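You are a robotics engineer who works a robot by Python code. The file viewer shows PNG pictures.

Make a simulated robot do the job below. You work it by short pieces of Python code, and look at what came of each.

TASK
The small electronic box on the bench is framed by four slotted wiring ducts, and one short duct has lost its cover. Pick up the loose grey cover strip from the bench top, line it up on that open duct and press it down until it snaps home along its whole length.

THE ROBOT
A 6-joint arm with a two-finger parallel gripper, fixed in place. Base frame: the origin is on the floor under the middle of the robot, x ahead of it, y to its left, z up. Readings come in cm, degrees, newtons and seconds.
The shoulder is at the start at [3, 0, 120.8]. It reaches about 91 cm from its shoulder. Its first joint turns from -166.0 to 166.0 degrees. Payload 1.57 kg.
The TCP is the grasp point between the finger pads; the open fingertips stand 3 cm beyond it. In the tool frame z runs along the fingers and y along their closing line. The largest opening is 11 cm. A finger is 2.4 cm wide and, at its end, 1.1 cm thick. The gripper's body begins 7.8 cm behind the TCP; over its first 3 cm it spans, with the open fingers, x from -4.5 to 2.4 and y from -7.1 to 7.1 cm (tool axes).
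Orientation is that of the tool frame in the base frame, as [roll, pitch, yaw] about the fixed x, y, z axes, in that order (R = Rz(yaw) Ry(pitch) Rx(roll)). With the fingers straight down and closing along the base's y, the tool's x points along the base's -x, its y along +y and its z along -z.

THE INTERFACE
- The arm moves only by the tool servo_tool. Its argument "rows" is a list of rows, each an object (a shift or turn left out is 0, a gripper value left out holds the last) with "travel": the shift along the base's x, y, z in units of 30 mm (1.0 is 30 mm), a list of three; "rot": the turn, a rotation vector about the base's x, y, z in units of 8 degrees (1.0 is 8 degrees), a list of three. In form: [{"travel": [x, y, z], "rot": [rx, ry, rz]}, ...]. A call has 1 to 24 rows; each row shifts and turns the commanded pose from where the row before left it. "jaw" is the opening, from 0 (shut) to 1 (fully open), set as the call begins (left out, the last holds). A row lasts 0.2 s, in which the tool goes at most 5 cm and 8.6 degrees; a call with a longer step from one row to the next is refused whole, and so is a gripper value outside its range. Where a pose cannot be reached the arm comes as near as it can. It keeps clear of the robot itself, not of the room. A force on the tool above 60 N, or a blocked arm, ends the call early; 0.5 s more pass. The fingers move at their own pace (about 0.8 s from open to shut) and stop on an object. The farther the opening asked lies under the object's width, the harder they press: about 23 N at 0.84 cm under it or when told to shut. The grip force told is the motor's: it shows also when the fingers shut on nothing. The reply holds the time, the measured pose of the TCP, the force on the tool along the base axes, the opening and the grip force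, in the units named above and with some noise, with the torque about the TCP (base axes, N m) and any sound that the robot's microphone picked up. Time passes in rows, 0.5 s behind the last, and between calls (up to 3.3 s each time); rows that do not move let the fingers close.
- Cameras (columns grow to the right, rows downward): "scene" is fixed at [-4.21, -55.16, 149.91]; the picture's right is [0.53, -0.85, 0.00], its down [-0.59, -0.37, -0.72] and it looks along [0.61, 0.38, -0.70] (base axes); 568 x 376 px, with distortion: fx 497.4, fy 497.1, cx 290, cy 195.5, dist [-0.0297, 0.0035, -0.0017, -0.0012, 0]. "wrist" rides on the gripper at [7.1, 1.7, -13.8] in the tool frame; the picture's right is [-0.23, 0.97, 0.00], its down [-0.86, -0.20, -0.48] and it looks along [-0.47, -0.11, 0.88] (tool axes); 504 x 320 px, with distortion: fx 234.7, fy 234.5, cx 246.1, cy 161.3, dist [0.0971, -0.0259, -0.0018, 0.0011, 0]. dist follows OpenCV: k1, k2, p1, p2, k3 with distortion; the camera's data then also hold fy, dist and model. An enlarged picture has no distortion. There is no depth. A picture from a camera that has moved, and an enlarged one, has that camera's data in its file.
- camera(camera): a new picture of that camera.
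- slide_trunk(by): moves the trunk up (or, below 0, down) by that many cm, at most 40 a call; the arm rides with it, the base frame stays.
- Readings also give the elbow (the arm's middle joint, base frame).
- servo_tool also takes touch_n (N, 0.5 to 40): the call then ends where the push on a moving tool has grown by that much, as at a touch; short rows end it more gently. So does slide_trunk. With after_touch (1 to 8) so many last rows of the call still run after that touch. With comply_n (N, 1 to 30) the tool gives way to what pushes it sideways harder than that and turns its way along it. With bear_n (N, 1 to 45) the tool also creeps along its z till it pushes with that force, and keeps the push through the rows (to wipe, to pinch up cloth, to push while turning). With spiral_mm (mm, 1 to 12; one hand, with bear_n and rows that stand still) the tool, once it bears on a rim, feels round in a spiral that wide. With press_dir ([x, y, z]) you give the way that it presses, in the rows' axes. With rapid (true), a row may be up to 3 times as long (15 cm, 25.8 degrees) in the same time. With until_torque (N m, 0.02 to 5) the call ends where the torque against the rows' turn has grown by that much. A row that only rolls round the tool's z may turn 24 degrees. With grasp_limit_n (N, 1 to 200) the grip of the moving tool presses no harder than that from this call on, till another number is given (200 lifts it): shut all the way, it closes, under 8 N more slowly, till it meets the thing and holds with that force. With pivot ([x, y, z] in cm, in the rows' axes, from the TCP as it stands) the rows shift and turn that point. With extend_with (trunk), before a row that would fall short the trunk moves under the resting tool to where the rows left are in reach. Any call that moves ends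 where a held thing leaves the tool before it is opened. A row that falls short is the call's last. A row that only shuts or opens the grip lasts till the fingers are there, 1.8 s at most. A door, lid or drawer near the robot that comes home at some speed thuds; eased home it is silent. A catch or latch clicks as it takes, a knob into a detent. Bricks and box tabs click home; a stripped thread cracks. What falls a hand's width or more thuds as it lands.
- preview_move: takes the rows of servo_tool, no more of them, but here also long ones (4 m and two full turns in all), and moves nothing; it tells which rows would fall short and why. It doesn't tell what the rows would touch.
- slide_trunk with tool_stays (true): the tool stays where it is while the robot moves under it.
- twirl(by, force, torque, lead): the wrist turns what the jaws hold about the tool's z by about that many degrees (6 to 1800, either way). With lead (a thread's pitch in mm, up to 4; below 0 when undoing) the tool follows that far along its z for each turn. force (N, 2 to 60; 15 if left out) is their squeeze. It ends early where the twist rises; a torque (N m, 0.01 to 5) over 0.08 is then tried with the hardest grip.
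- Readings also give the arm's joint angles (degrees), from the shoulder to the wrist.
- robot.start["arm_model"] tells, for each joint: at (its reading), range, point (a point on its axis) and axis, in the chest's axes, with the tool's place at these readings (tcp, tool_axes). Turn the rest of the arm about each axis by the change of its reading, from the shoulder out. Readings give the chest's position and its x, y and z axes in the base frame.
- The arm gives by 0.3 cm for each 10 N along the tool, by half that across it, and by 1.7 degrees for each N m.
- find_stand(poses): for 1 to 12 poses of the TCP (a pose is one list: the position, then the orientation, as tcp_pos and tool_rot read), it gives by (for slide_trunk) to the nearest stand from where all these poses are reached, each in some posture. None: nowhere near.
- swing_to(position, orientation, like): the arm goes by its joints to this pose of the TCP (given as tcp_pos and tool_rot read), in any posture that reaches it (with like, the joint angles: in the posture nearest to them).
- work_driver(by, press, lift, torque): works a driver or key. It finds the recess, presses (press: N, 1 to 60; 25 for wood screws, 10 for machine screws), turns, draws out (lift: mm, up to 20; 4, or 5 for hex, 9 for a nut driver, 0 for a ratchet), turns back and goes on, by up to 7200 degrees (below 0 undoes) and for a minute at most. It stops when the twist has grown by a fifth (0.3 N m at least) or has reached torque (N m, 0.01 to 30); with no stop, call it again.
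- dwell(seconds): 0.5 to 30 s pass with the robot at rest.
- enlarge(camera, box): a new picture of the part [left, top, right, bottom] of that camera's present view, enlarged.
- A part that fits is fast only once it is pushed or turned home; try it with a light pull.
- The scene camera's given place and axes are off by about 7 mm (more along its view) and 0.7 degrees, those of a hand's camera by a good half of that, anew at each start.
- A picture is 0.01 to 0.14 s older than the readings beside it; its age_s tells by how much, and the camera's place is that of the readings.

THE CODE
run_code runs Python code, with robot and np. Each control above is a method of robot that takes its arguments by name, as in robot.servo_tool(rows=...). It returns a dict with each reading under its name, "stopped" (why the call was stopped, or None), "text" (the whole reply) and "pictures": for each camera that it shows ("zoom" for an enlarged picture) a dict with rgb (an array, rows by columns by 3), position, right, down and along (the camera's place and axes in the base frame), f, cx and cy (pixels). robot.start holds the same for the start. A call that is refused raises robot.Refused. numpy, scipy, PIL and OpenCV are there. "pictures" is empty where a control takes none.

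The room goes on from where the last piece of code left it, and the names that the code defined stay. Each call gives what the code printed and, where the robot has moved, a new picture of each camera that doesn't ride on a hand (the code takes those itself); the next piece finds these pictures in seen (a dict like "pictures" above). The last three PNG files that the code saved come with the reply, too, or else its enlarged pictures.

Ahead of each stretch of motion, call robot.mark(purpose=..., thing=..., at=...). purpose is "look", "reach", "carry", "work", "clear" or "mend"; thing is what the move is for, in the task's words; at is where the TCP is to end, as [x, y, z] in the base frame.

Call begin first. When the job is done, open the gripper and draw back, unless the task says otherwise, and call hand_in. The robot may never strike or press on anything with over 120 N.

Request:
begin()

```text
The code runs in /workdir/runs/start0.
t: 0.0
tcp_pos: [27.06, -29.55, 102.94]
tool_rot: [180.0, 0.0, -180.0]
wrist_force: [0.5, 0.0, 0.4]
torque: [-0.04, 0.0, -0.01]
grip_width: 11.0
gripper_force: 0.1
joint angles: [51.0, 22.9, 0.0, 121.7, -10.6, 41.1, -61.6]
elbow: [13.47, -12.89, 151.14]
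trunk travel left (down, up): [-20.1, 38.9]
chest position: [0.11, 0.04, 120.84]
chest axes: [[1.0, 0.0002, 0.0], [-0.0002, 1.0, 0.0], [0.0, 0.0, 1.0]]
at 0 s; pictures: scene
```

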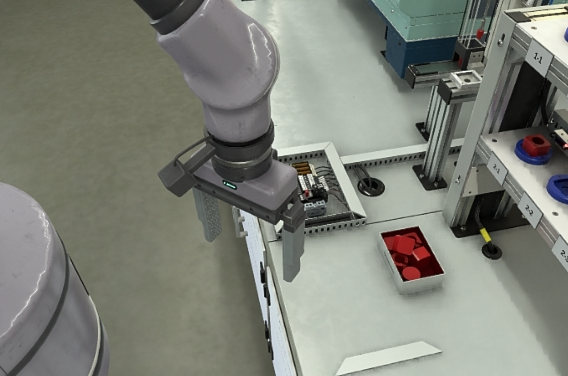

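```python
print(robot.start.keys())
print(robot.start['arm_model'])
from PIL import Image
def save(p,name,scale=1):
    im=Image.fromarray(np.asarray(p['rgb']).astype(np.uint8))
    if scale!=1: im=im.resize((int(im.width*scale),int(im.height*scale)),Image.LANCZOS)
    im.save(name)
def info(p): return {k:v for k,v in p.items() if k!='rgb'}
w0=robot.camera(camera='wrist')['pictures']['wrist']; print(info(w0)); save(w0,'w0.png',2)
z1=robot.enlarge(camera='scene',box=[250,125,390,245])['pictures']['zoom']; print(info(z1),z1['rgb'].shape); save(z1,'z1.png')
z2=robot.enlarge(camera='scene',box=[320,296,460,376])['pictures']['zoom']; print(info(z2),z2['rgb'].shape); save(z2,'z2.png')
s0=robot.start['pictures']['scene']; print(info(s0))
```

```text
dict_keys(['stopped', 'text', 't', 'tcp_pos', 'tool_rot', 'wrist_force', 'torque', 'grip_width', 'gripper_force', 'joint angles', 'elbow', 'trunk travel left (down, up)', 'chest position', 'chest axes', 'pictures', 'arm_model'])
{'at': [50.95, 22.94, 0.0, 121.66, -10.63, 41.11, -61.59], 'range': [[-164.0, 164.0], [-84.0, 118.0], [0.0, 0.0], [2.0, 147.0], [-164.0, 164.0], [-164.0, 164.0], [-172.0, 172.0]], 'point': [[3.0, 0.0, -16.19], [3.0, 0.0, 0.0], [5.53, -3.12, 9.48], [13.54, -13.0, 30.18], [19.12, -19.87, 24.03], [26.98, -29.56, 6.48], [26.98, -29.56, -0.52]], 'axis': [[0.0, 0.0, -1.0], [0.7766, 0.63, 0.0], [0.0, 0.0, 0.0], [0.7766, 0.63, 0.0], [0.3649, -0.4499, -0.8151], [0.7615, 0.4122, -0.5002], [0.0, 0.0, -1.0]], 'slides': [False, False, False, False, False, False, False], 'tcp': [26.98, -29.56, -17.82], 'tool_axes': [[-1.0, -0.0003, 0.0], [-0.0003, 1.0, 0.0], [0.0, 0.0, -1.0]]}
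{'position': array([ 19.77, -27.87, 116.7 ]), 'right': array([ 2.254e-01,  9.743e-01, -5.000e-04]), 'down': array([ 0.8554, -0.1976,  0.4788]), 'along': array([ 0.4663, -0.1083, -0.878 ]), 'f': 234.7, 'cx': 246.1, 'cy': 161.3, 'fy': 234.5, 'dist': array([ 0.0971, -0.0259, -0.0018,  0.0011,  0.    ]), 'model': 'radial', 'age_s': 0.05}
{'position': array([ -4.21, -55.16, 149.91]), 'right': array([ 0.5325, -0.8464,  0.    ]), 'down': array([-0.5893, -0.3708, -0.7178]), 'along': array([ 0.6075,  0.3822, -0.6963]), 'f': 1556.3, 'cx': 189.7, 'cy': 220.9, 'age_s': 0.028} (377, 568, 3)
{'position': array([ -4.21, -55.16, 149.91]), 'right': array([ 0.5325, -0.8464,  0.    ]), 'down': array([-0.5893, -0.3708, -0.7178]), 'along': array([ 0.6075,  0.3822, -0.6963]), 'f': 1994.1, 'cx': -120.6, 'cy': -380.0, 'age_s': 0.028} (377, 568, 3)
{'position': array([ -4.21, -55.16, 149.91]), 'right': array([ 0.5325, -0.8464,  0.    ]), 'down': array([-0.5893, -0.3708, -0.7178]), 'along': array([ 0.6075,  0.3822, -0.6963]), 'f': 497.4, 'cx': 290.0, 'cy': 195.5, 'fy': 497.1, 'dist': array([-0.0297,  0.0035, -0.0017, -0.0012,  0.    ]), 'model': 'radial', 'age_s': 0.028}
at 0 s; pictures: w0.png, z1.png, z2.png
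```

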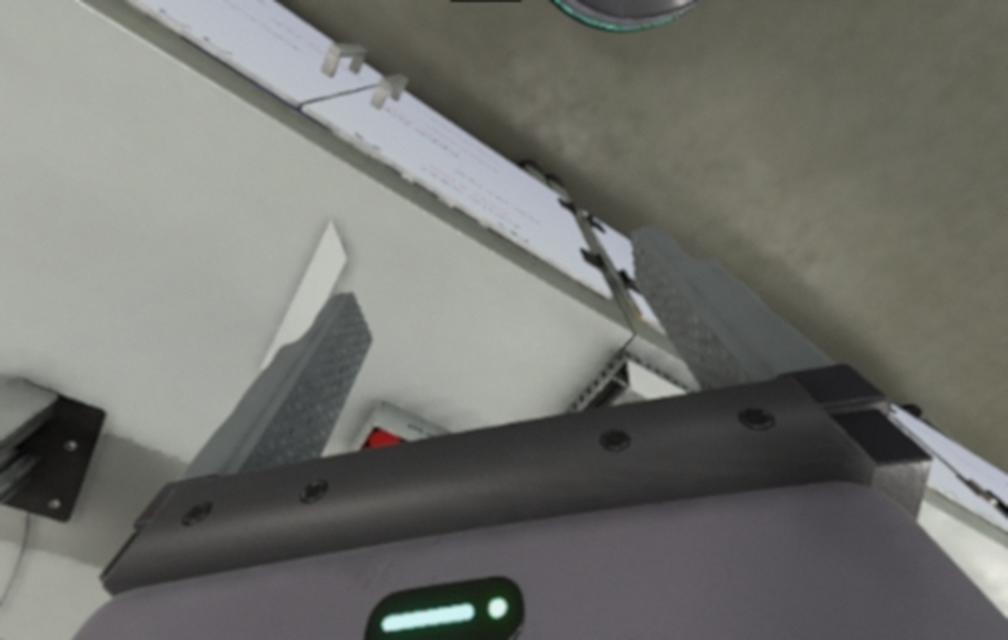

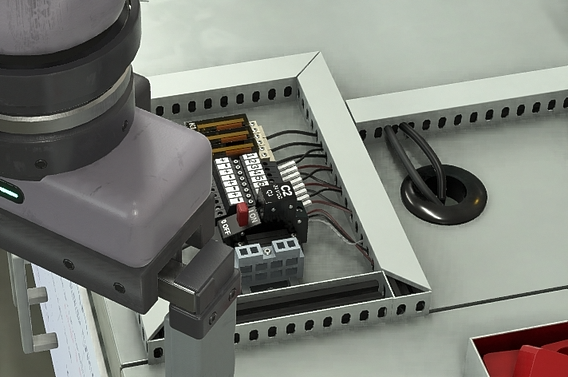

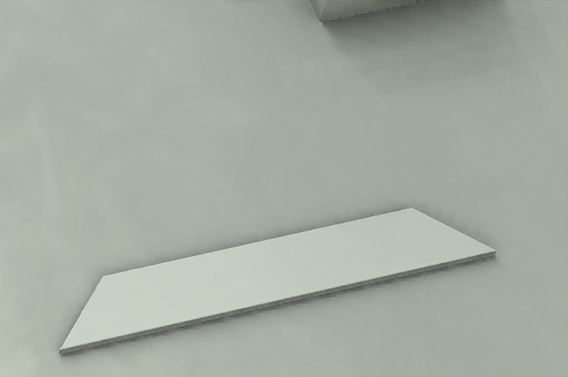

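```python
def zoom(cam,box,name,scale=2):
    z=robot.enlarge(camera=cam,box=box)['pictures']['zoom']; save(z,name,scale); print(name,info(z),z['rgb'].shape); return z
za=zoom('scene',[275,195,375,245],'za.png')
zb=zoom('scene',[328,326,448,376],'zb.png')
zc=zoom('wrist',[110,100,220,190],'zc.png')
```

```text
za.png {'position': array([ -4.21, -55.16, 149.91]), 'right': array([ 0.5325, -0.8464,  0.    ]), 'down': array([-0.5893, -0.3708, -0.7178]), 'along': array([ 0.6075,  0.3822, -0.6963]), 'f': 2819.8, 'cx': 85.1, 'cy': 48.9, 'age_s': 0.028} (377, 568, 3)
zb.png {'position': array([ -4.21, -55.16, 149.91]), 'right': array([ 0.5325, -0.8464,  0.    ]), 'down': array([-0.5893, -0.3708, -0.7178]), 'along': array([ 0.6075,  0.3822, -0.6963]), 'f': 2328.1, 'cx': -179.0, 'cy': -545.5, 'age_s': 0.028} (377, 568, 3)
zc.png {'position': array([ 19.77, -27.87, 116.7 ]), 'right': array([ 2.254e-01,  9.743e-01, -5.000e-04]), 'down': array([ 0.8554, -0.1976,  0.4788]), 'along': array([ 0.4663, -0.1083, -0.878 ]), 'f': 836.2, 'cx': 534.1, 'cy': 216.7, 'age_s': 0.05} (319, 504, 3)
at 0 s; pictures: za.png, zb.png, zc.png
```

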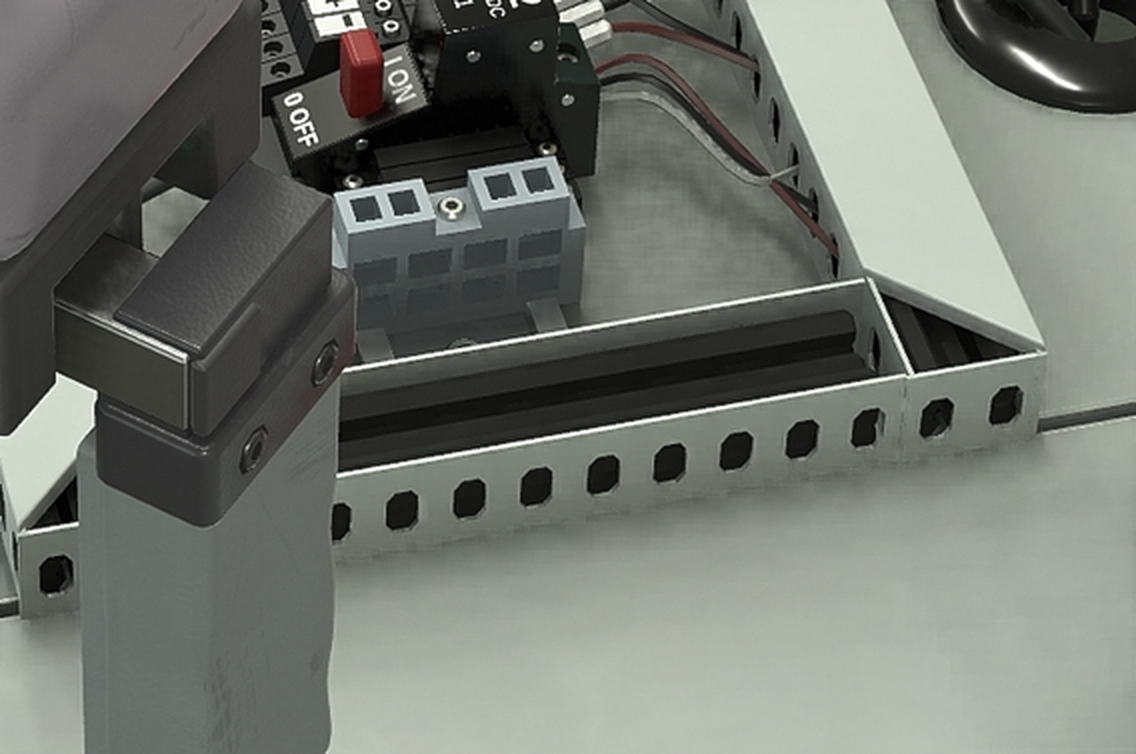

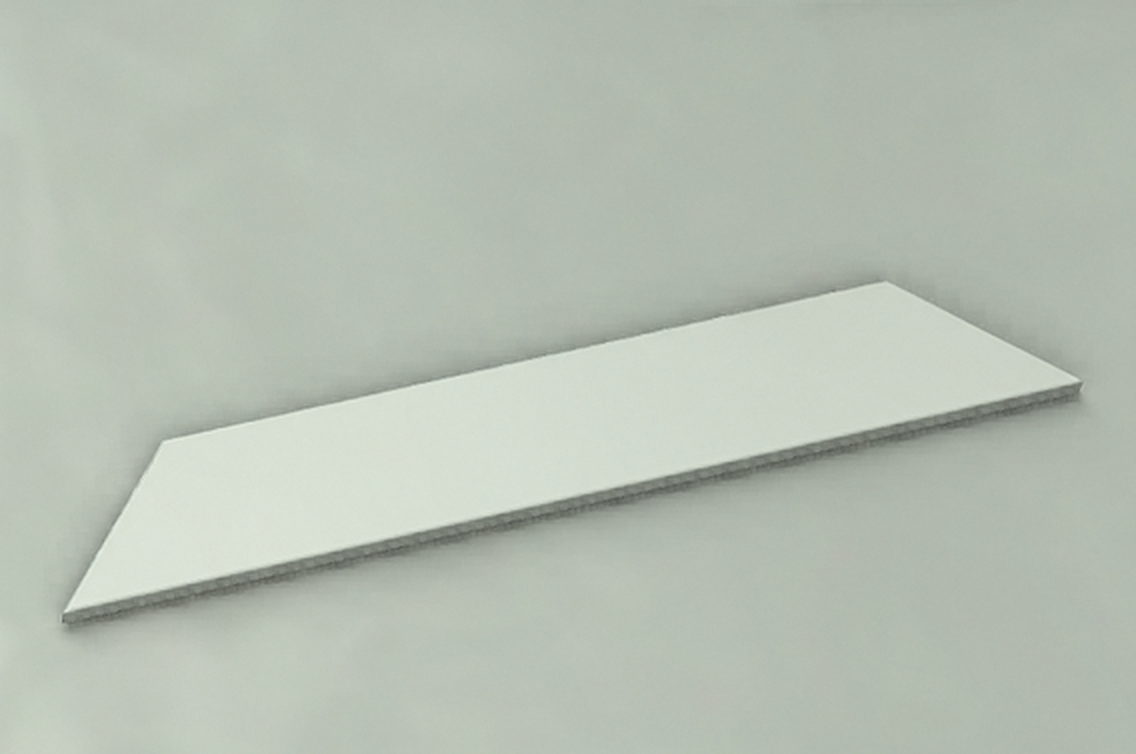

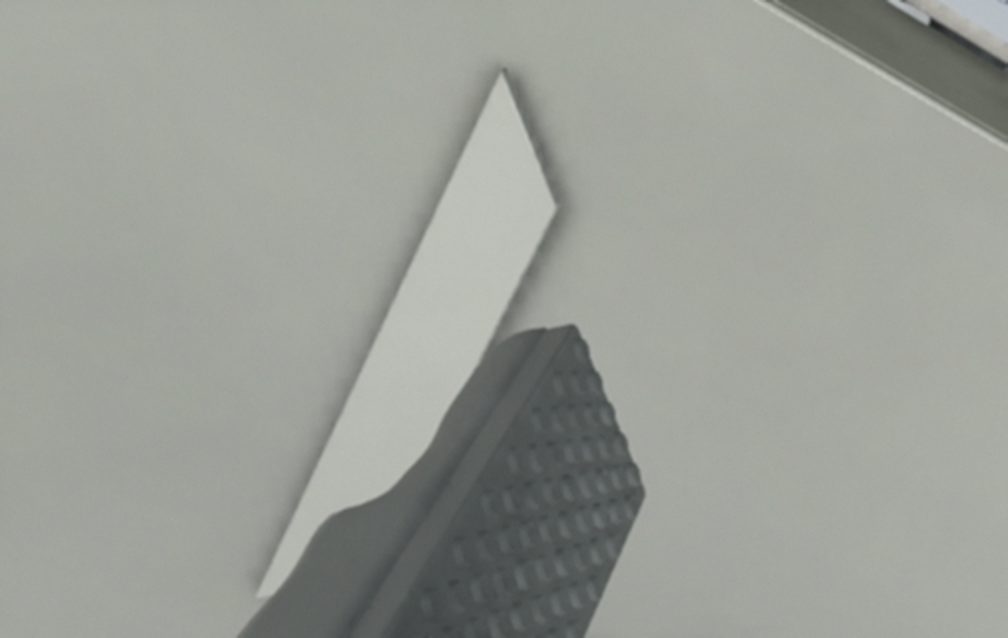

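```python
import cv2
def ray(p,u,v,s=1):
    # pixel in saved picture with scale s
    u=(u+0.5)/s-0.5; v=(v+0.5)/s-0.5
    if 'dist' in p:
        K=np.array([[p['f'],0,p['cx']],[0,p.get('fy',p['f']),p['cy']],[0,0,1]])
        x,y=cv2.undistortPoints(np.array([[[u,v]]],float),K,np.array(p['dist']))[0,0]
    else: x=(u-p['cx'])/p['f']; y=(v-p['cy'])/p['f']
    d=x*np.array(p['right'])+y*np.array(p['down'])+np.array(p['along'])
    return np.array(p['position'],float),d/np.linalg.norm(d)
def tri(rs):
    A=np.zeros((3,3));b=np.zeros(3)
    for o,d in rs:
        M=np.eye(3)-np.outer(d,d);A+=M;b+=M@o
    X=np.linalg.solve(A,b)
    return X,[np.linalg.norm(np.cross(X-o,d)) for o,d in rs]
def onz(r,z):
    o,d=r; return o+d*(z-o[2])/d[2]
def proj(p,X,s=1):
    d=np.array(X,float)-p['position']; x=d@p['right']/(d@p['along']); y=d@p['down']/(d@p['along'])
    if 'dist' in p:
        k1,k2,p1,p2,k3=p['dist']; r=x*x+y*y; q=1+k1*r+k2*r*r
        x,y=x*q+2*p1*x*y+p2*(r+2*x*x), y*q+p1*(r+2*y*y)+2*p2*x*y
    return np.array([(x*p['f']+p['cx']+.5)*s-.5,(y*p.get('fy',p['f'])+p['cy']+.5)*s-.5])
np.set_printoptions(precision=3,suppress=True)
for a,b in [((63,613),(502,70)),((163,441),(557,207)),((1082,381),(257,598))]:
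    print(tri([ray(zb,*a,2),ray(zc,*b,2)]))
for z in [74,76,78,80]:
    P=[onz(ray(zb,*a,2),z) for a in [(63,613),(163,441),(886,281),(1082,381)]]
    print(z,np.array(P),np.linalg.norm(P[0]-P[3]),np.linalg.norm(P[1]-P[2]))
    Q=[onz(ray(za,*a,2),z+2.5) for a in [(20,532),(868,278),(1046,351),(908,374)]]
    print(np.array(Q),np.linalg.norm(Q[0]-Q[2]),np.linalg.norm(Q[1]-Q[3]))
zd=zoom('wrist',[270,150,360,220],'zd.png')
```

```text
(array([ 27.572, -42.71 ,  80.137]), [np.float64(0.22907744356369528), np.float64(0.22907744356369306)])
(array([ 30.925, -42.706,  80.147]), [np.float64(0.2539432974720818), np.float64(0.2539432974720825)])
(array([ 39.89 , -54.857,  79.658]), [np.float64(0.4141058942857991), np.float64(0.41410589428580735)])
74 [[ 30.621 -41.694  74.   ]
 [ 34.315 -41.676  74.   ]
 [ 43.97  -51.235  74.   ]
 [ 43.968 -54.885  74.   ]] 18.76507690417634 13.586246203947667
[[ 49.316 -18.401  76.5  ]
 [ 62.605 -28.035  76.5  ]
 [ 62.678 -31.557  76.5  ]
 [ 60.861 -29.724  76.5  ]] 18.750980608196844 2.4279638116684126
76 [[ 29.703 -42.049  76.   ]
 [ 33.3   -42.031  76.   ]
 [ 42.7   -51.338  76.   ]
 [ 42.698 -54.892  76.   ]] 18.270673613327265 13.22828951302558
[[ 47.858 -19.403  78.5  ]
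 [ 60.785 -28.774  78.5  ]
 [ 60.855 -32.2    78.5  ]
 [ 59.088 -30.417  78.5  ]] 18.240124305017527 2.3618157715739176
78 [[ 28.785 -42.404  78.   ]
 [ 32.285 -42.387  78.   ]
 [ 41.431 -51.442  78.   ]
 [ 41.429 -54.899  78.   ]] 17.7762703224782 12.870332822103494
[[ 46.4   -20.404  80.5  ]
 [ 58.964 -29.513  80.5  ]
 [ 59.033 -32.843  80.5  ]
 [ 57.315 -31.11   80.5  ]] 17.72926800183821 2.2956677314794227
80 [[ 27.868 -42.759  80.   ]
 [ 31.27  -42.742  80.   ]
 [ 40.161 -51.545  80.   ]
 [ 40.16  -54.907  80.   ]] 17.281867031629137 12.512376131181412
[[ 44.942 -21.406  82.5  ]
 [ 57.144 -30.252  82.5  ]
 [ 57.211 -33.486  82.5  ]
 [ 55.543 -31.803  82.5  ]] 17.218411698658894 2.229519691384935
zd.png {'position': array([ 19.77, -27.87, 116.7 ]), 'right': array([ 0.225,  0.974, -0.001]), 'down': array([ 0.855, -0.198,  0.479]), 'along': array([ 0.466, -0.108, -0.878]), 'f': 1073.2, 'cx': -57.0, 'cy': 51.7, 'age_s': 0.05} (319, 504, 3)
at 0 s; pictures: zd.png
```

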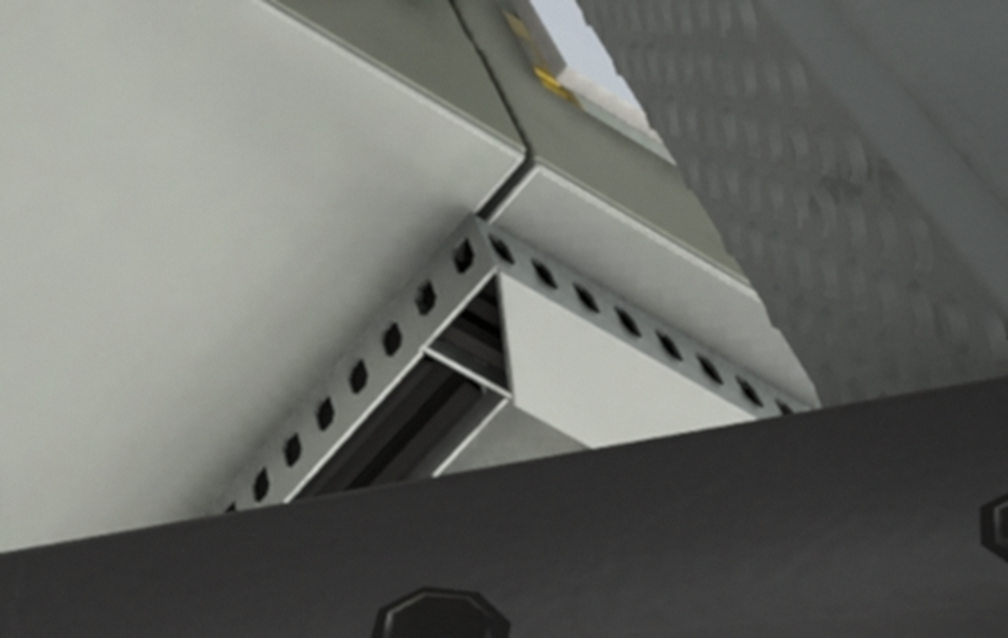

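```python
print(tri([ray(za,20,532,2),ray(zd,498,268,2)]))
print(tri([ray(za,24,616,2),ray(zd,474,213,2)]))
ze=zoom('scene',[328,346,373,376],'ze.png')
zf=zoom('scene',[405,332,450,362],'zf.png')
zg=zoom('scene',[330,200,375,232],'zg.png')
```

```text
(array([ 44.257, -21.638,  82.785]), [np.float64(0.3853915781990312), np.float64(0.3853915781990147)])
(array([ 44.294, -21.626,  80.739]), [np.float64(0.3793992566398714), np.float64(0.37939925663987834)])
ze.png {'position': array([ -4.21, -55.16, 149.91]), 'right': array([ 0.532, -0.846,  0.   ]), 'down': array([-0.589, -0.371, -0.718]), 'along': array([ 0.608,  0.382, -0.696]), 'f': 6126.7, 'cx': -466.6, 'cy': -1864.2, 'age_s': 0.028} (377, 568, 3)
zf.png {'position': array([ -4.21, -55.16, 149.91]), 'right': array([ 0.532, -0.846,  0.   ]), 'down': array([-0.589, -0.371, -0.718]), 'along': array([ 0.608,  0.382, -0.696]), 'f': 6076.6, 'cx': -1409.5, 'cy': -1678.7, 'age_s': 0.028} (377, 568, 3)
zg.png {'position': array([ -4.21, -55.16, 149.91]), 'right': array([ 0.532, -0.846,  0.   ]), 'down': array([-0.589, -0.371, -0.718]), 'along': array([ 0.608,  0.382, -0.696]), 'f': 5838.0, 'cx': -450.9, 'cy': -53.3, 'age_s': 0.028} (377, 568, 3)
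at 0 s; pictures: ze.png, zf.png, zg.png
```

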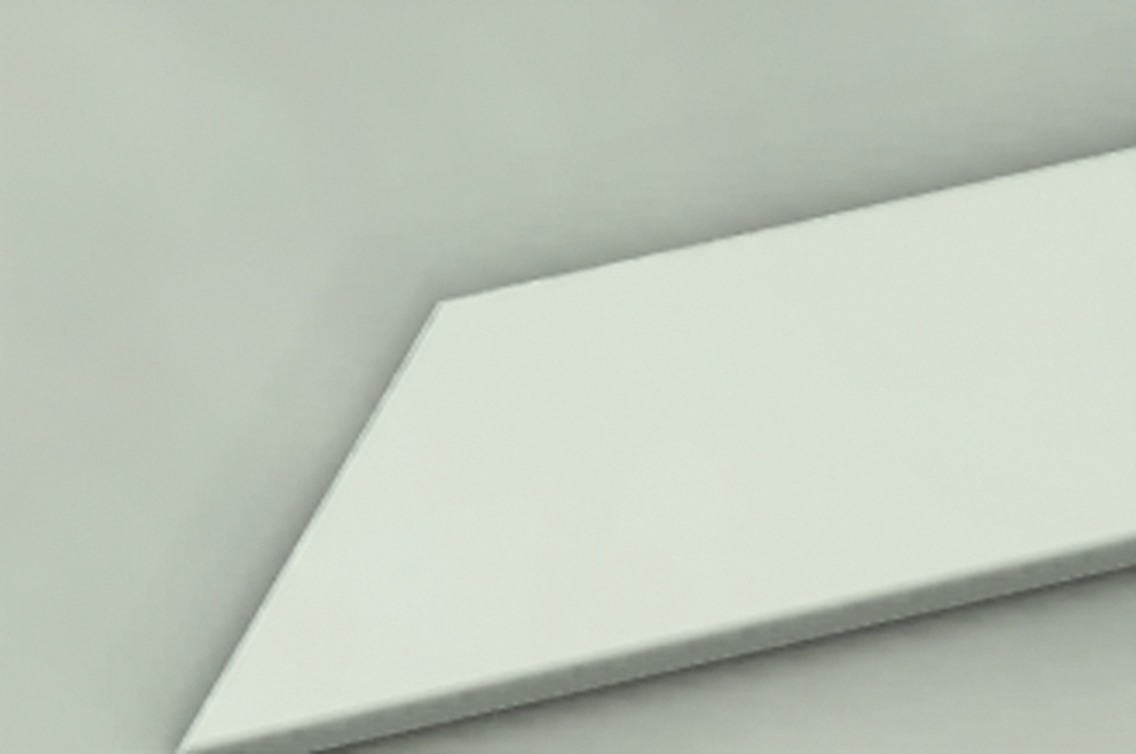

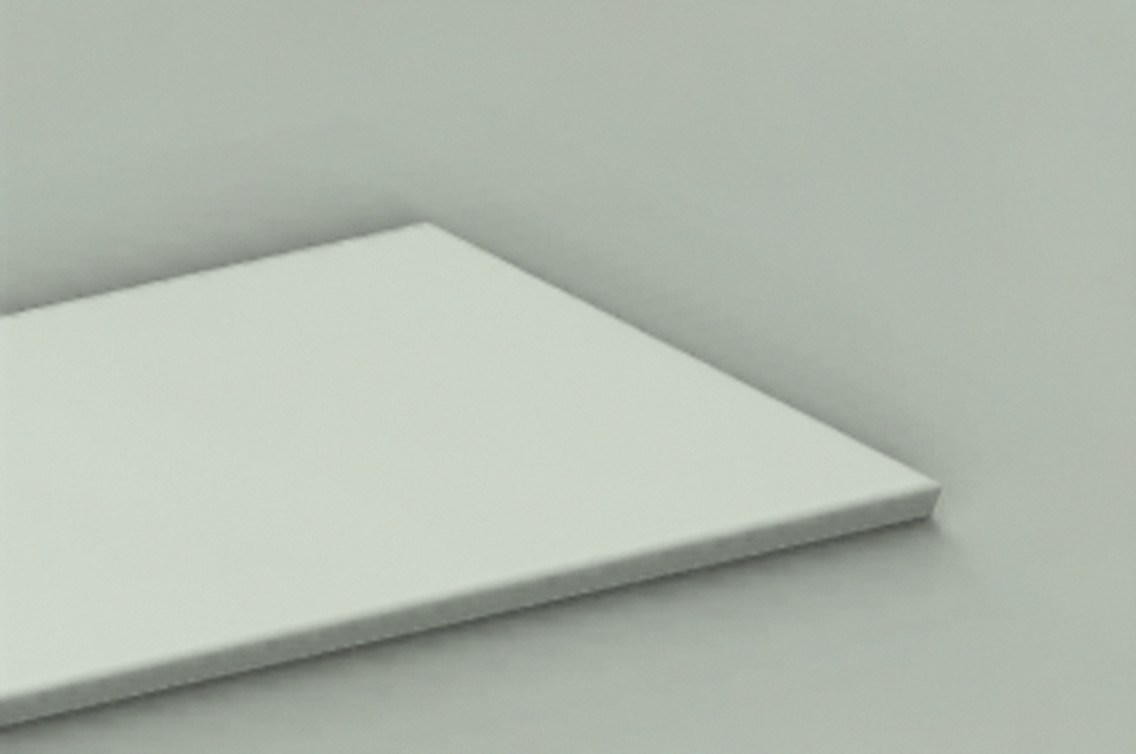

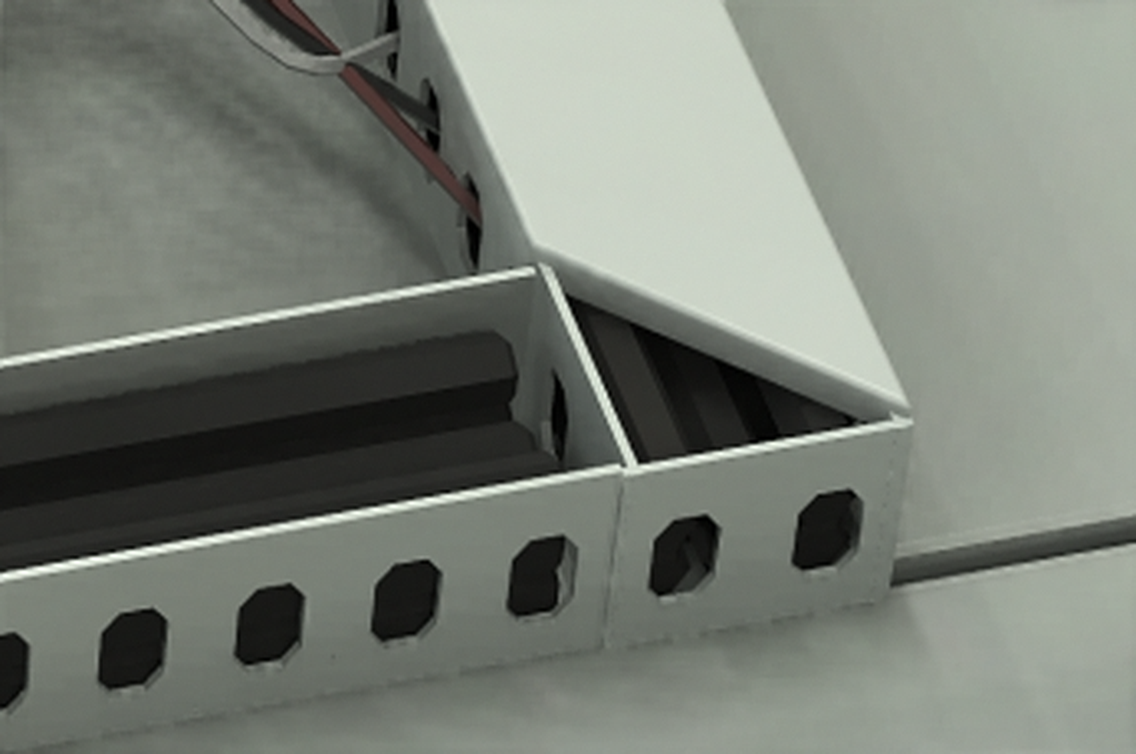

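```python
def vheight(p,top,bot,zb_,s=2):
    B=onz(ray(p,*bot,s),zb_); X,_=tri([ray(p,*top,s),(B,np.array([0,0,1.]))]); return B,X,X[2]-zb_,_
print(vheight(zf,(941,487),(932,516),80))
print(vheight(zg,(912,423),(889,598),80))
print(vheight(zg,(624,470),(604,650),80))
print(vheight(zg,(911,408),(889,598),80))
U=np.array([1,-1,0])/2**.5; V=np.array([1,1,0])/2**.5
def uv(X): return np.array([X@U,X@V,X[2]])
for a in [(20,532),(868,278),(1046,351),(908,374)]: print(uv(onz(ray(za,*a,2),82.3)))
print('cover')
for a in [(63,613),(163,441),(886,281),(1082,381)]: print(uv(onz(ray(zb,*a,2),80.5)))
print('block')
for z in [82,83,84,85]:
    print([uv(onz(ray(za,*a,2),z)) for a in [(348,235),(570,195),(585,226)]])
print([uv(onz(ray(za,*a,2),80)) for a in [(580,302),(560,325)]])
zh=zoom('scene',[290,175,350,220],'zh.png')
zi=zoom('scene',[230,120,568,376],'zi.png')
```

```text
(array([ 39.928, -54.946,  80.   ]), array([ 39.928, -54.936,  80.344]), np.float64(0.3440678669459629), [np.float64(0.009389998269540536), np.float64(0.009389998269535816)])
(array([ 57.573, -33.413,  80.   ]), array([ 57.567, -33.396,  82.056]), np.float64(2.0561906235322454), [np.float64(0.018099643097031964), np.float64(0.018099643097024262)])
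(array([ 55.837, -31.718,  80.   ]), array([ 55.831, -31.703,  82.117]), np.float64(2.1168890477986224), [np.float64(0.015698305950502724), np.float64(0.015698305950491646)])
(array([ 57.573, -33.413,  80.   ]), array([ 57.563, -33.384,  82.224]), np.float64(2.2241808672407757), [np.float64(0.031165785221779343), np.float64(0.03116578522178148)])
[46.947 16.816 82.3  ]
[61.875 19.196 82.3  ]
[64.216 16.95  82.3  ]
[61.839 16.961 82.3  ]
cover
[ 49.841 -10.754  80.5  ]
[52.217 -8.354 80.5  ]
[64.64  -8.292 80.5  ]
[ 66.999 -10.653  80.5  ]
block
[array([53.746, 22.379, 82.   ]), array([57.657, 22.466, 82.   ]), array([57.703, 21.697, 82.   ])]
[array([53.485, 21.431, 83.   ]), array([57.338, 21.517, 83.   ]), array([57.384, 20.759, 83.   ])]
[array([53.224, 20.484, 84.   ]), array([57.02 , 20.568, 84.   ]), array([57.065, 19.821, 84.   ])]
[array([52.964, 19.536, 85.   ]), array([56.701, 19.619, 85.   ]), array([56.746, 18.884, 85.   ])]
[array([57.758, 21.828, 80.   ]), array([57.276, 21.379, 80.   ])]
zh.png {'position': array([ -4.21, -55.16, 149.91]), 'right': array([ 0.532, -0.846,  0.   ]), 'down': array([-0.589, -0.371, -0.718]), 'along': array([ 0.608,  0.382, -0.696]), 'f': 4160.6, 'cx': 32.8, 'cy': 171.3, 'age_s': 0.028} (377, 568, 3)
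zi.png {'position': array([ -4.21, -55.16, 149.91]), 'right': array([ 0.532, -0.846,  0.   ]), 'down': array([-0.589, -0.371, -0.718]), 'along': array([ 0.608,  0.382, -0.696]), 'f': 720.5, 'cx': 134.8, 'cy': 110.1, 'age_s': 0.028} (377, 568, 3)
at 0 s; pictures: zh.png, zi.png
```

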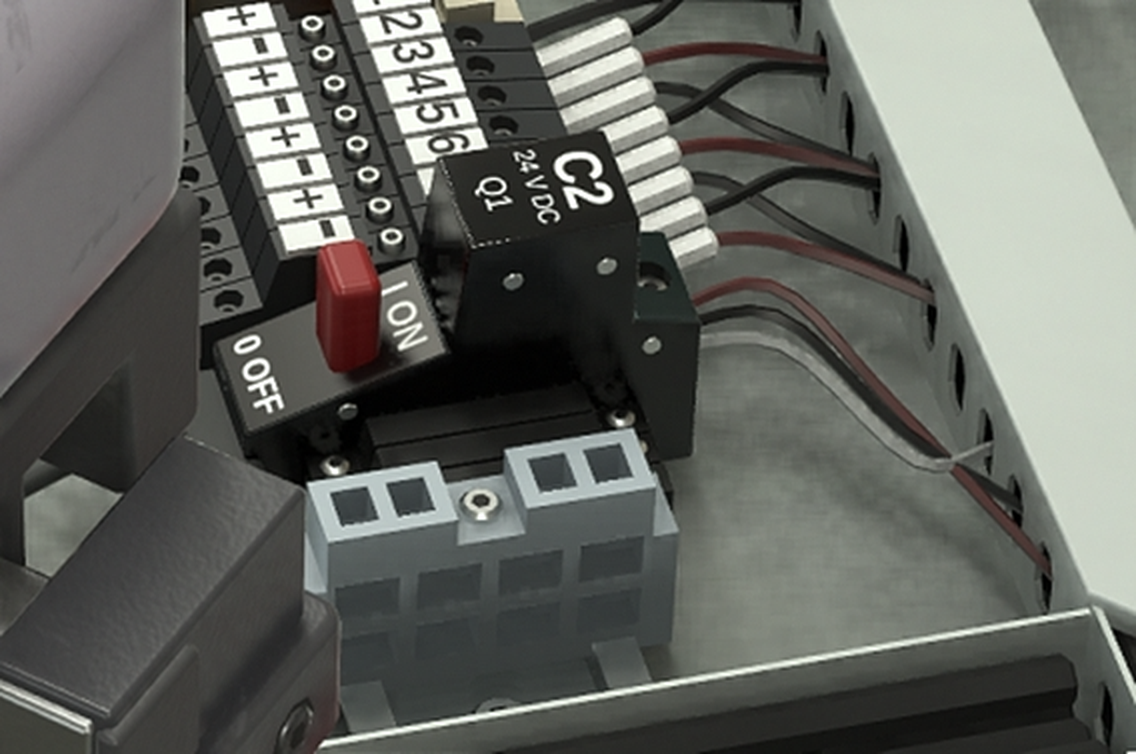

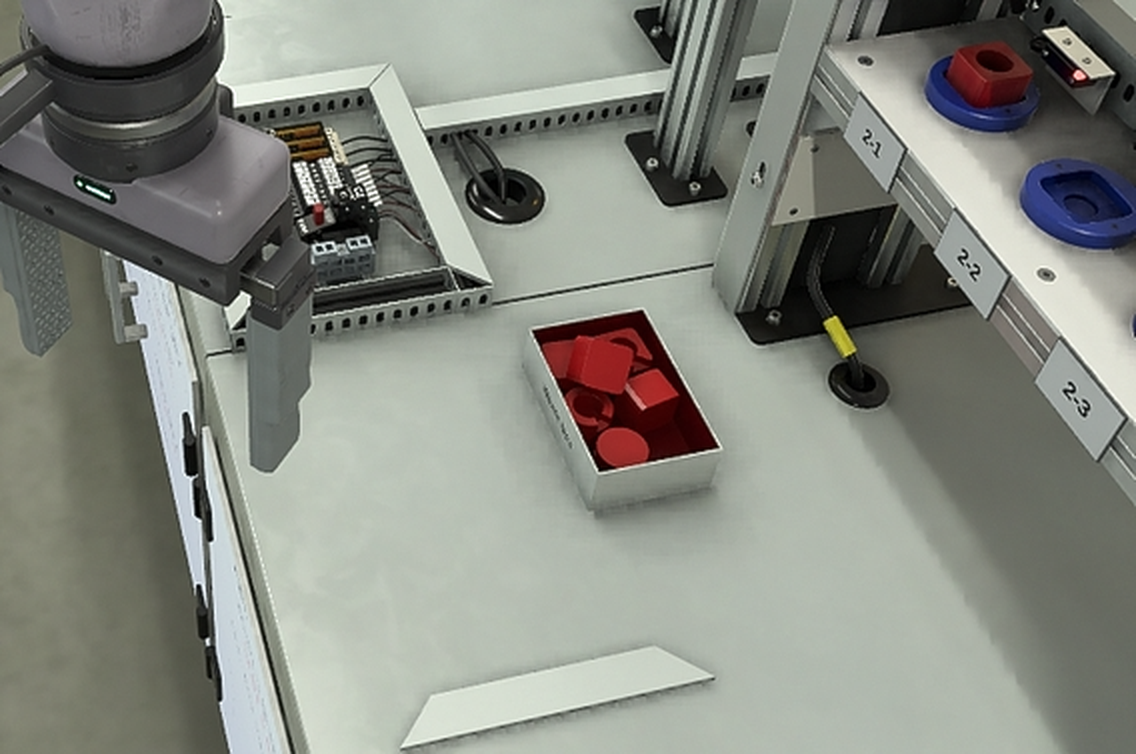

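```python
from scipy.spatial.transform import Rotation as Rot
state={'r':robot.start}
def Rof(r): return Rot.from_euler('xyz',r['tool_rot'],degrees=True)
def Rdown(a): return Rot.from_euler('z',a,degrees=True)*Rot.from_euler('xyz',[180,0,180],degrees=True)
def show(r):
    print({k:r[k] for k in ['t','tcp_pos','tool_rot','wrist_force','torque','grip_width','gripper_force','stopped'] if k in r})
def mkrows(pts,R1=None,n=None,ease=True,vmax=3.5):
    r=state['r']; p0=np.array(r['tcp_pos'],float)
    C=np.array([p0]+[np.array(p,float) for p in pts])
    from math import comb
    tt=np.linspace(0,1,400); m=len(C)-1
    B=sum(comb(m,i)*((1-tt)**(m-i)*tt**i)[:,None]*C[i] for i in range(m+1))
    L=np.r_[0,np.cumsum(np.linalg.norm(np.diff(B,axis=0),axis=1))]
    rv=np.zeros(3) if R1 is None else (R1*Rof(r).inv()).as_rotvec(degrees=True)
    if n is None: n=int(min(24,max(3,np.ceil(L[-1]*1.5/vmax),np.ceil(np.linalg.norm(rv)*1.5/7))))
    s=np.linspace(0,1,n+1)
    if ease: s=3*s**2-2*s**3
    P=np.stack([np.interp(s*L[-1],L,B[:,k]) for k in range(3)],1)
    return [{'travel':list(map(float,(P[i+1]-P[i])/3)),'rot':list(map(float,rv*(s[i+1]-s[i])/8))} for i in range(n)]
def go(rows,**k):
    r=robot.servo_tool(rows=rows,**k); state['r']=r; show(r); return r
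tgt=[34.5,-48.0,88.0]
rows=mkrows([[33.5,-46,99],tgt],Rdown(-44.7))
print(robot.preview_move(rows=rows)['text'])
print(robot.find_stand(poses=[[34.5,-48,83,180,0,135],[52,-26.6,85,180,0,135],[57,-32,85,180,0,135],[46,-21,85,180,0,135]])['text'])
robot.mark(purpose='reach',thing='loose grey cover strip',at=tgt)
r=go(rows,jaw=0.42)
print(r['text'])
w1=robot.camera(camera='wrist')['pictures']['wrist']; save(w1,'w1.png',2); print(info(w1))
zj=zoom('scene',[270,190,380,250],'zj.png')
```

```text
every row is in reach
by: -10.0
{'t': 2.8, 'tcp_pos': [34.35, -47.97, 88.0], 'tool_rot': [-180.0, -0.4, 135.4], 'wrist_force': [0.0, -0.1, 0.0], 'torque': [0.0, 0.0, 0.01], 'grip_width': 4.57, 'gripper_force': 0.1, 'stopped': None}
t: 2.8
tcp_pos: [34.35, -47.97, 88.0]
tool_rot: [-180.0, -0.4, 135.4]
wrist_force: [0.0, -0.1, 0.0]
torque: [0.0, 0.0, 0.01]
grip_width: 4.57
gripper_force: 0.1
joint angles: [56.8, 64.7, 0.0, 70.4, -14.1, 52.7, -25.9]
elbow: [20.83, -27.22, 132.22]
joints allow a turn about the tool's z of: [190.0, -140.0]
trunk travel left (down, up): [-20.1, 38.9]
chest position: [0.12, 0.03, 120.84]
chest axes: [[1.0, 0.0, -0.0001], [0.0, 1.0, 0.0001], [0.0001, -0.0001, 1.0]]
{'position': array([ 30.54, -41.81, 101.91]), 'right': array([ 0.846,  0.533, -0.003]), 'down': array([ 0.471, -0.744,  0.474]), 'along': array([ 0.251, -0.402, -0.881]), 'f': 234.7, 'cx': 246.1, 'cy': 161.3, 'fy': 234.5, 'dist': array([ 0.097, -0.026, -0.002,  0.001,  0.   ]), 'model': 'radial', 'age_s': 0.024}
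zj.png {'position': array([ -4.21, -55.16, 149.91]), 'right': array([ 0.532, -0.846,  0.   ]), 'down': array([-0.589, -0.371, -0.718]), 'along': array([ 0.608,  0.382, -0.696]), 'f': 2564.1, 'cx': 103.0, 'cy': 61.6, 'age_s': 0.036} (377, 568, 3)
at 3 s; pictures: scene, w1.png, zj.png
```

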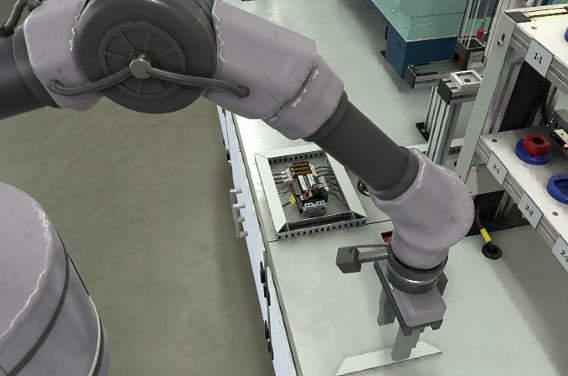

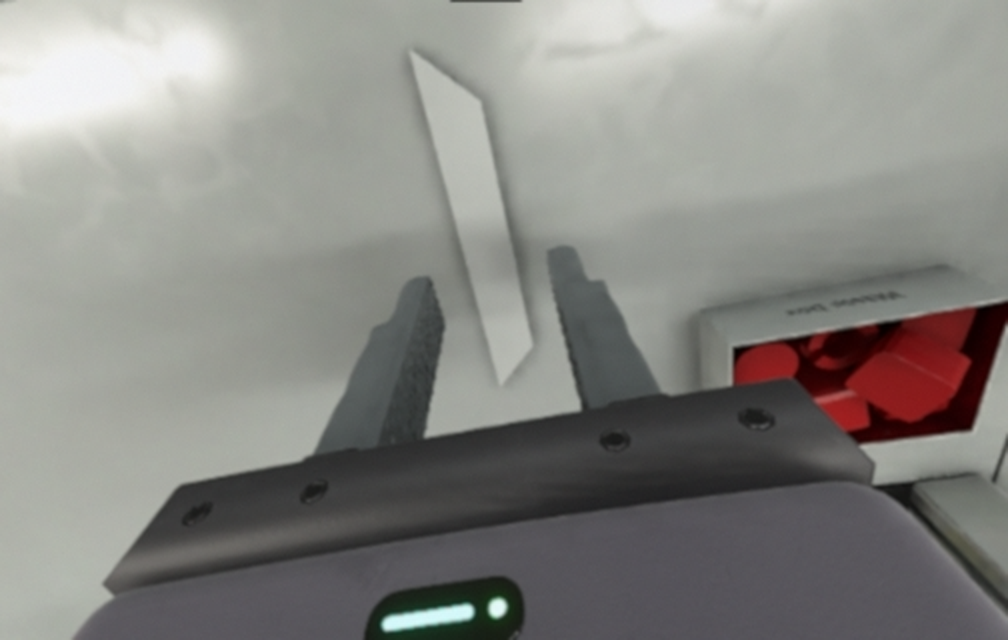

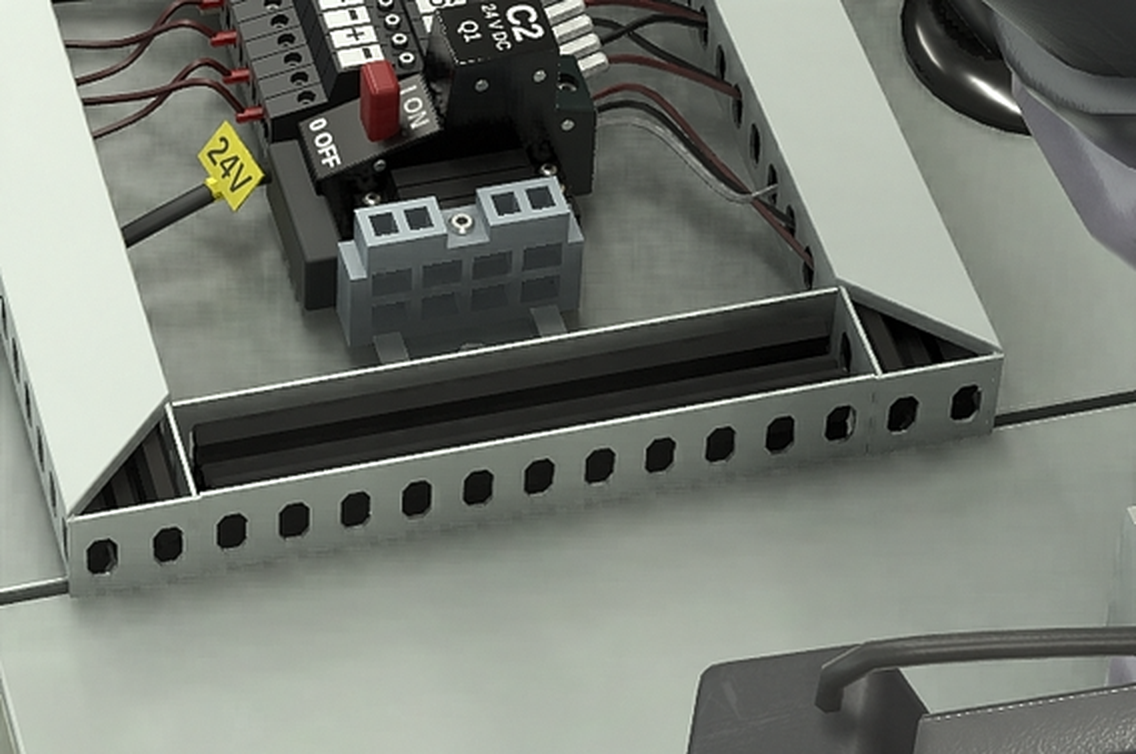

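```python
r1=state['r']
for p in [[34.5,-48,83,180,0,135],[52,-26.6,85,180,0,135],[57,-32,85,180,0,135],[56.5,-31,85,180,0,135],[56.5,-31,88,180,0,135],[46,-21,85,180,0,135]]:
    print(p,robot.find_stand(poses=[p])['text'], robot.preview_move(rows=mkrows([p[:3]]))['text'])
zk=zoom('wrist',[150,15,330,205],'zk.png')
zl=zoom('scene',[272,212,317,244],'zl.png')
zm=zoom('scene',[245,135,380,245],'zm.png')
for a,b in [((410,50),(502,70)),((482,101),(557,207)),((501,387),(257,598))]:
    X,e=tri([ray(w1,*a,2),ray(zc,*b,2)]); print(X,uv(X),e)
```

```text
[34.5, -48, 83, 180, 0, 135] by: -10.0 every row is in reach
[52, -26.6, 85, 180, 0, 135] by: -10.0 every row is in reach
[57, -32, 85, 180, 0, 135] by: -10.0 every row is in reach
[56.5, -31, 85, 180, 0, 135] by: -10.0 every row is in reach
[56.5, -31, 88, 180, 0, 135] by: -10.0 every row is in reach
[46, -21, 85, 180, 0, 135] by: 0.0 every row is in reach
zk.png {'position': array([ 30.54, -41.81, 101.91]), 'right': array([ 0.846,  0.533, -0.003]), 'down': array([ 0.471, -0.744,  0.474]), 'along': array([ 0.251, -0.402, -0.881]), 'f': 404.5, 'cx': 262.2, 'cy': 243.7, 'age_s': 0.024} (319, 504, 3)
zl.png {'position': array([ -4.21, -55.16, 149.91]), 'right': array([ 0.532, -0.846,  0.   ]), 'down': array([-0.589, -0.371, -0.718]), 'along': array([ 0.608,  0.382, -0.696]), 'f': 5853.3, 'cx': 230.5, 'cy': -194.8, 'age_s': 0.036} (377, 568, 3)
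zm.png {'position': array([ -4.21, -55.16, 149.91]), 'right': array([ 0.532, -0.846,  0.   ]), 'down': array([-0.589, -0.371, -0.718]), 'along': array([ 0.608,  0.382, -0.696]), 'f': 1699.8, 'cx': 206.7, 'cy': 206.8, 'age_s': 0.036} (377, 568, 3)
[ 27.479 -43.168  79.026] [ 49.955 -11.094  79.026] [np.float64(0.1658606674834611), np.float64(0.16586066748346123)]
[ 30.929 -43.168  78.935] [52.395 -8.654 78.935] [np.float64(0.14223408385409764), np.float64(0.1422340838540914)]
[ 40.698 -56.701  77.045] [ 68.872 -11.316  77.045] [np.float64(0.19530933603324777), np.float64(0.19530933603325462)]
at 3 s; pictures: scene, zk.png, zl.png, zm.png
```

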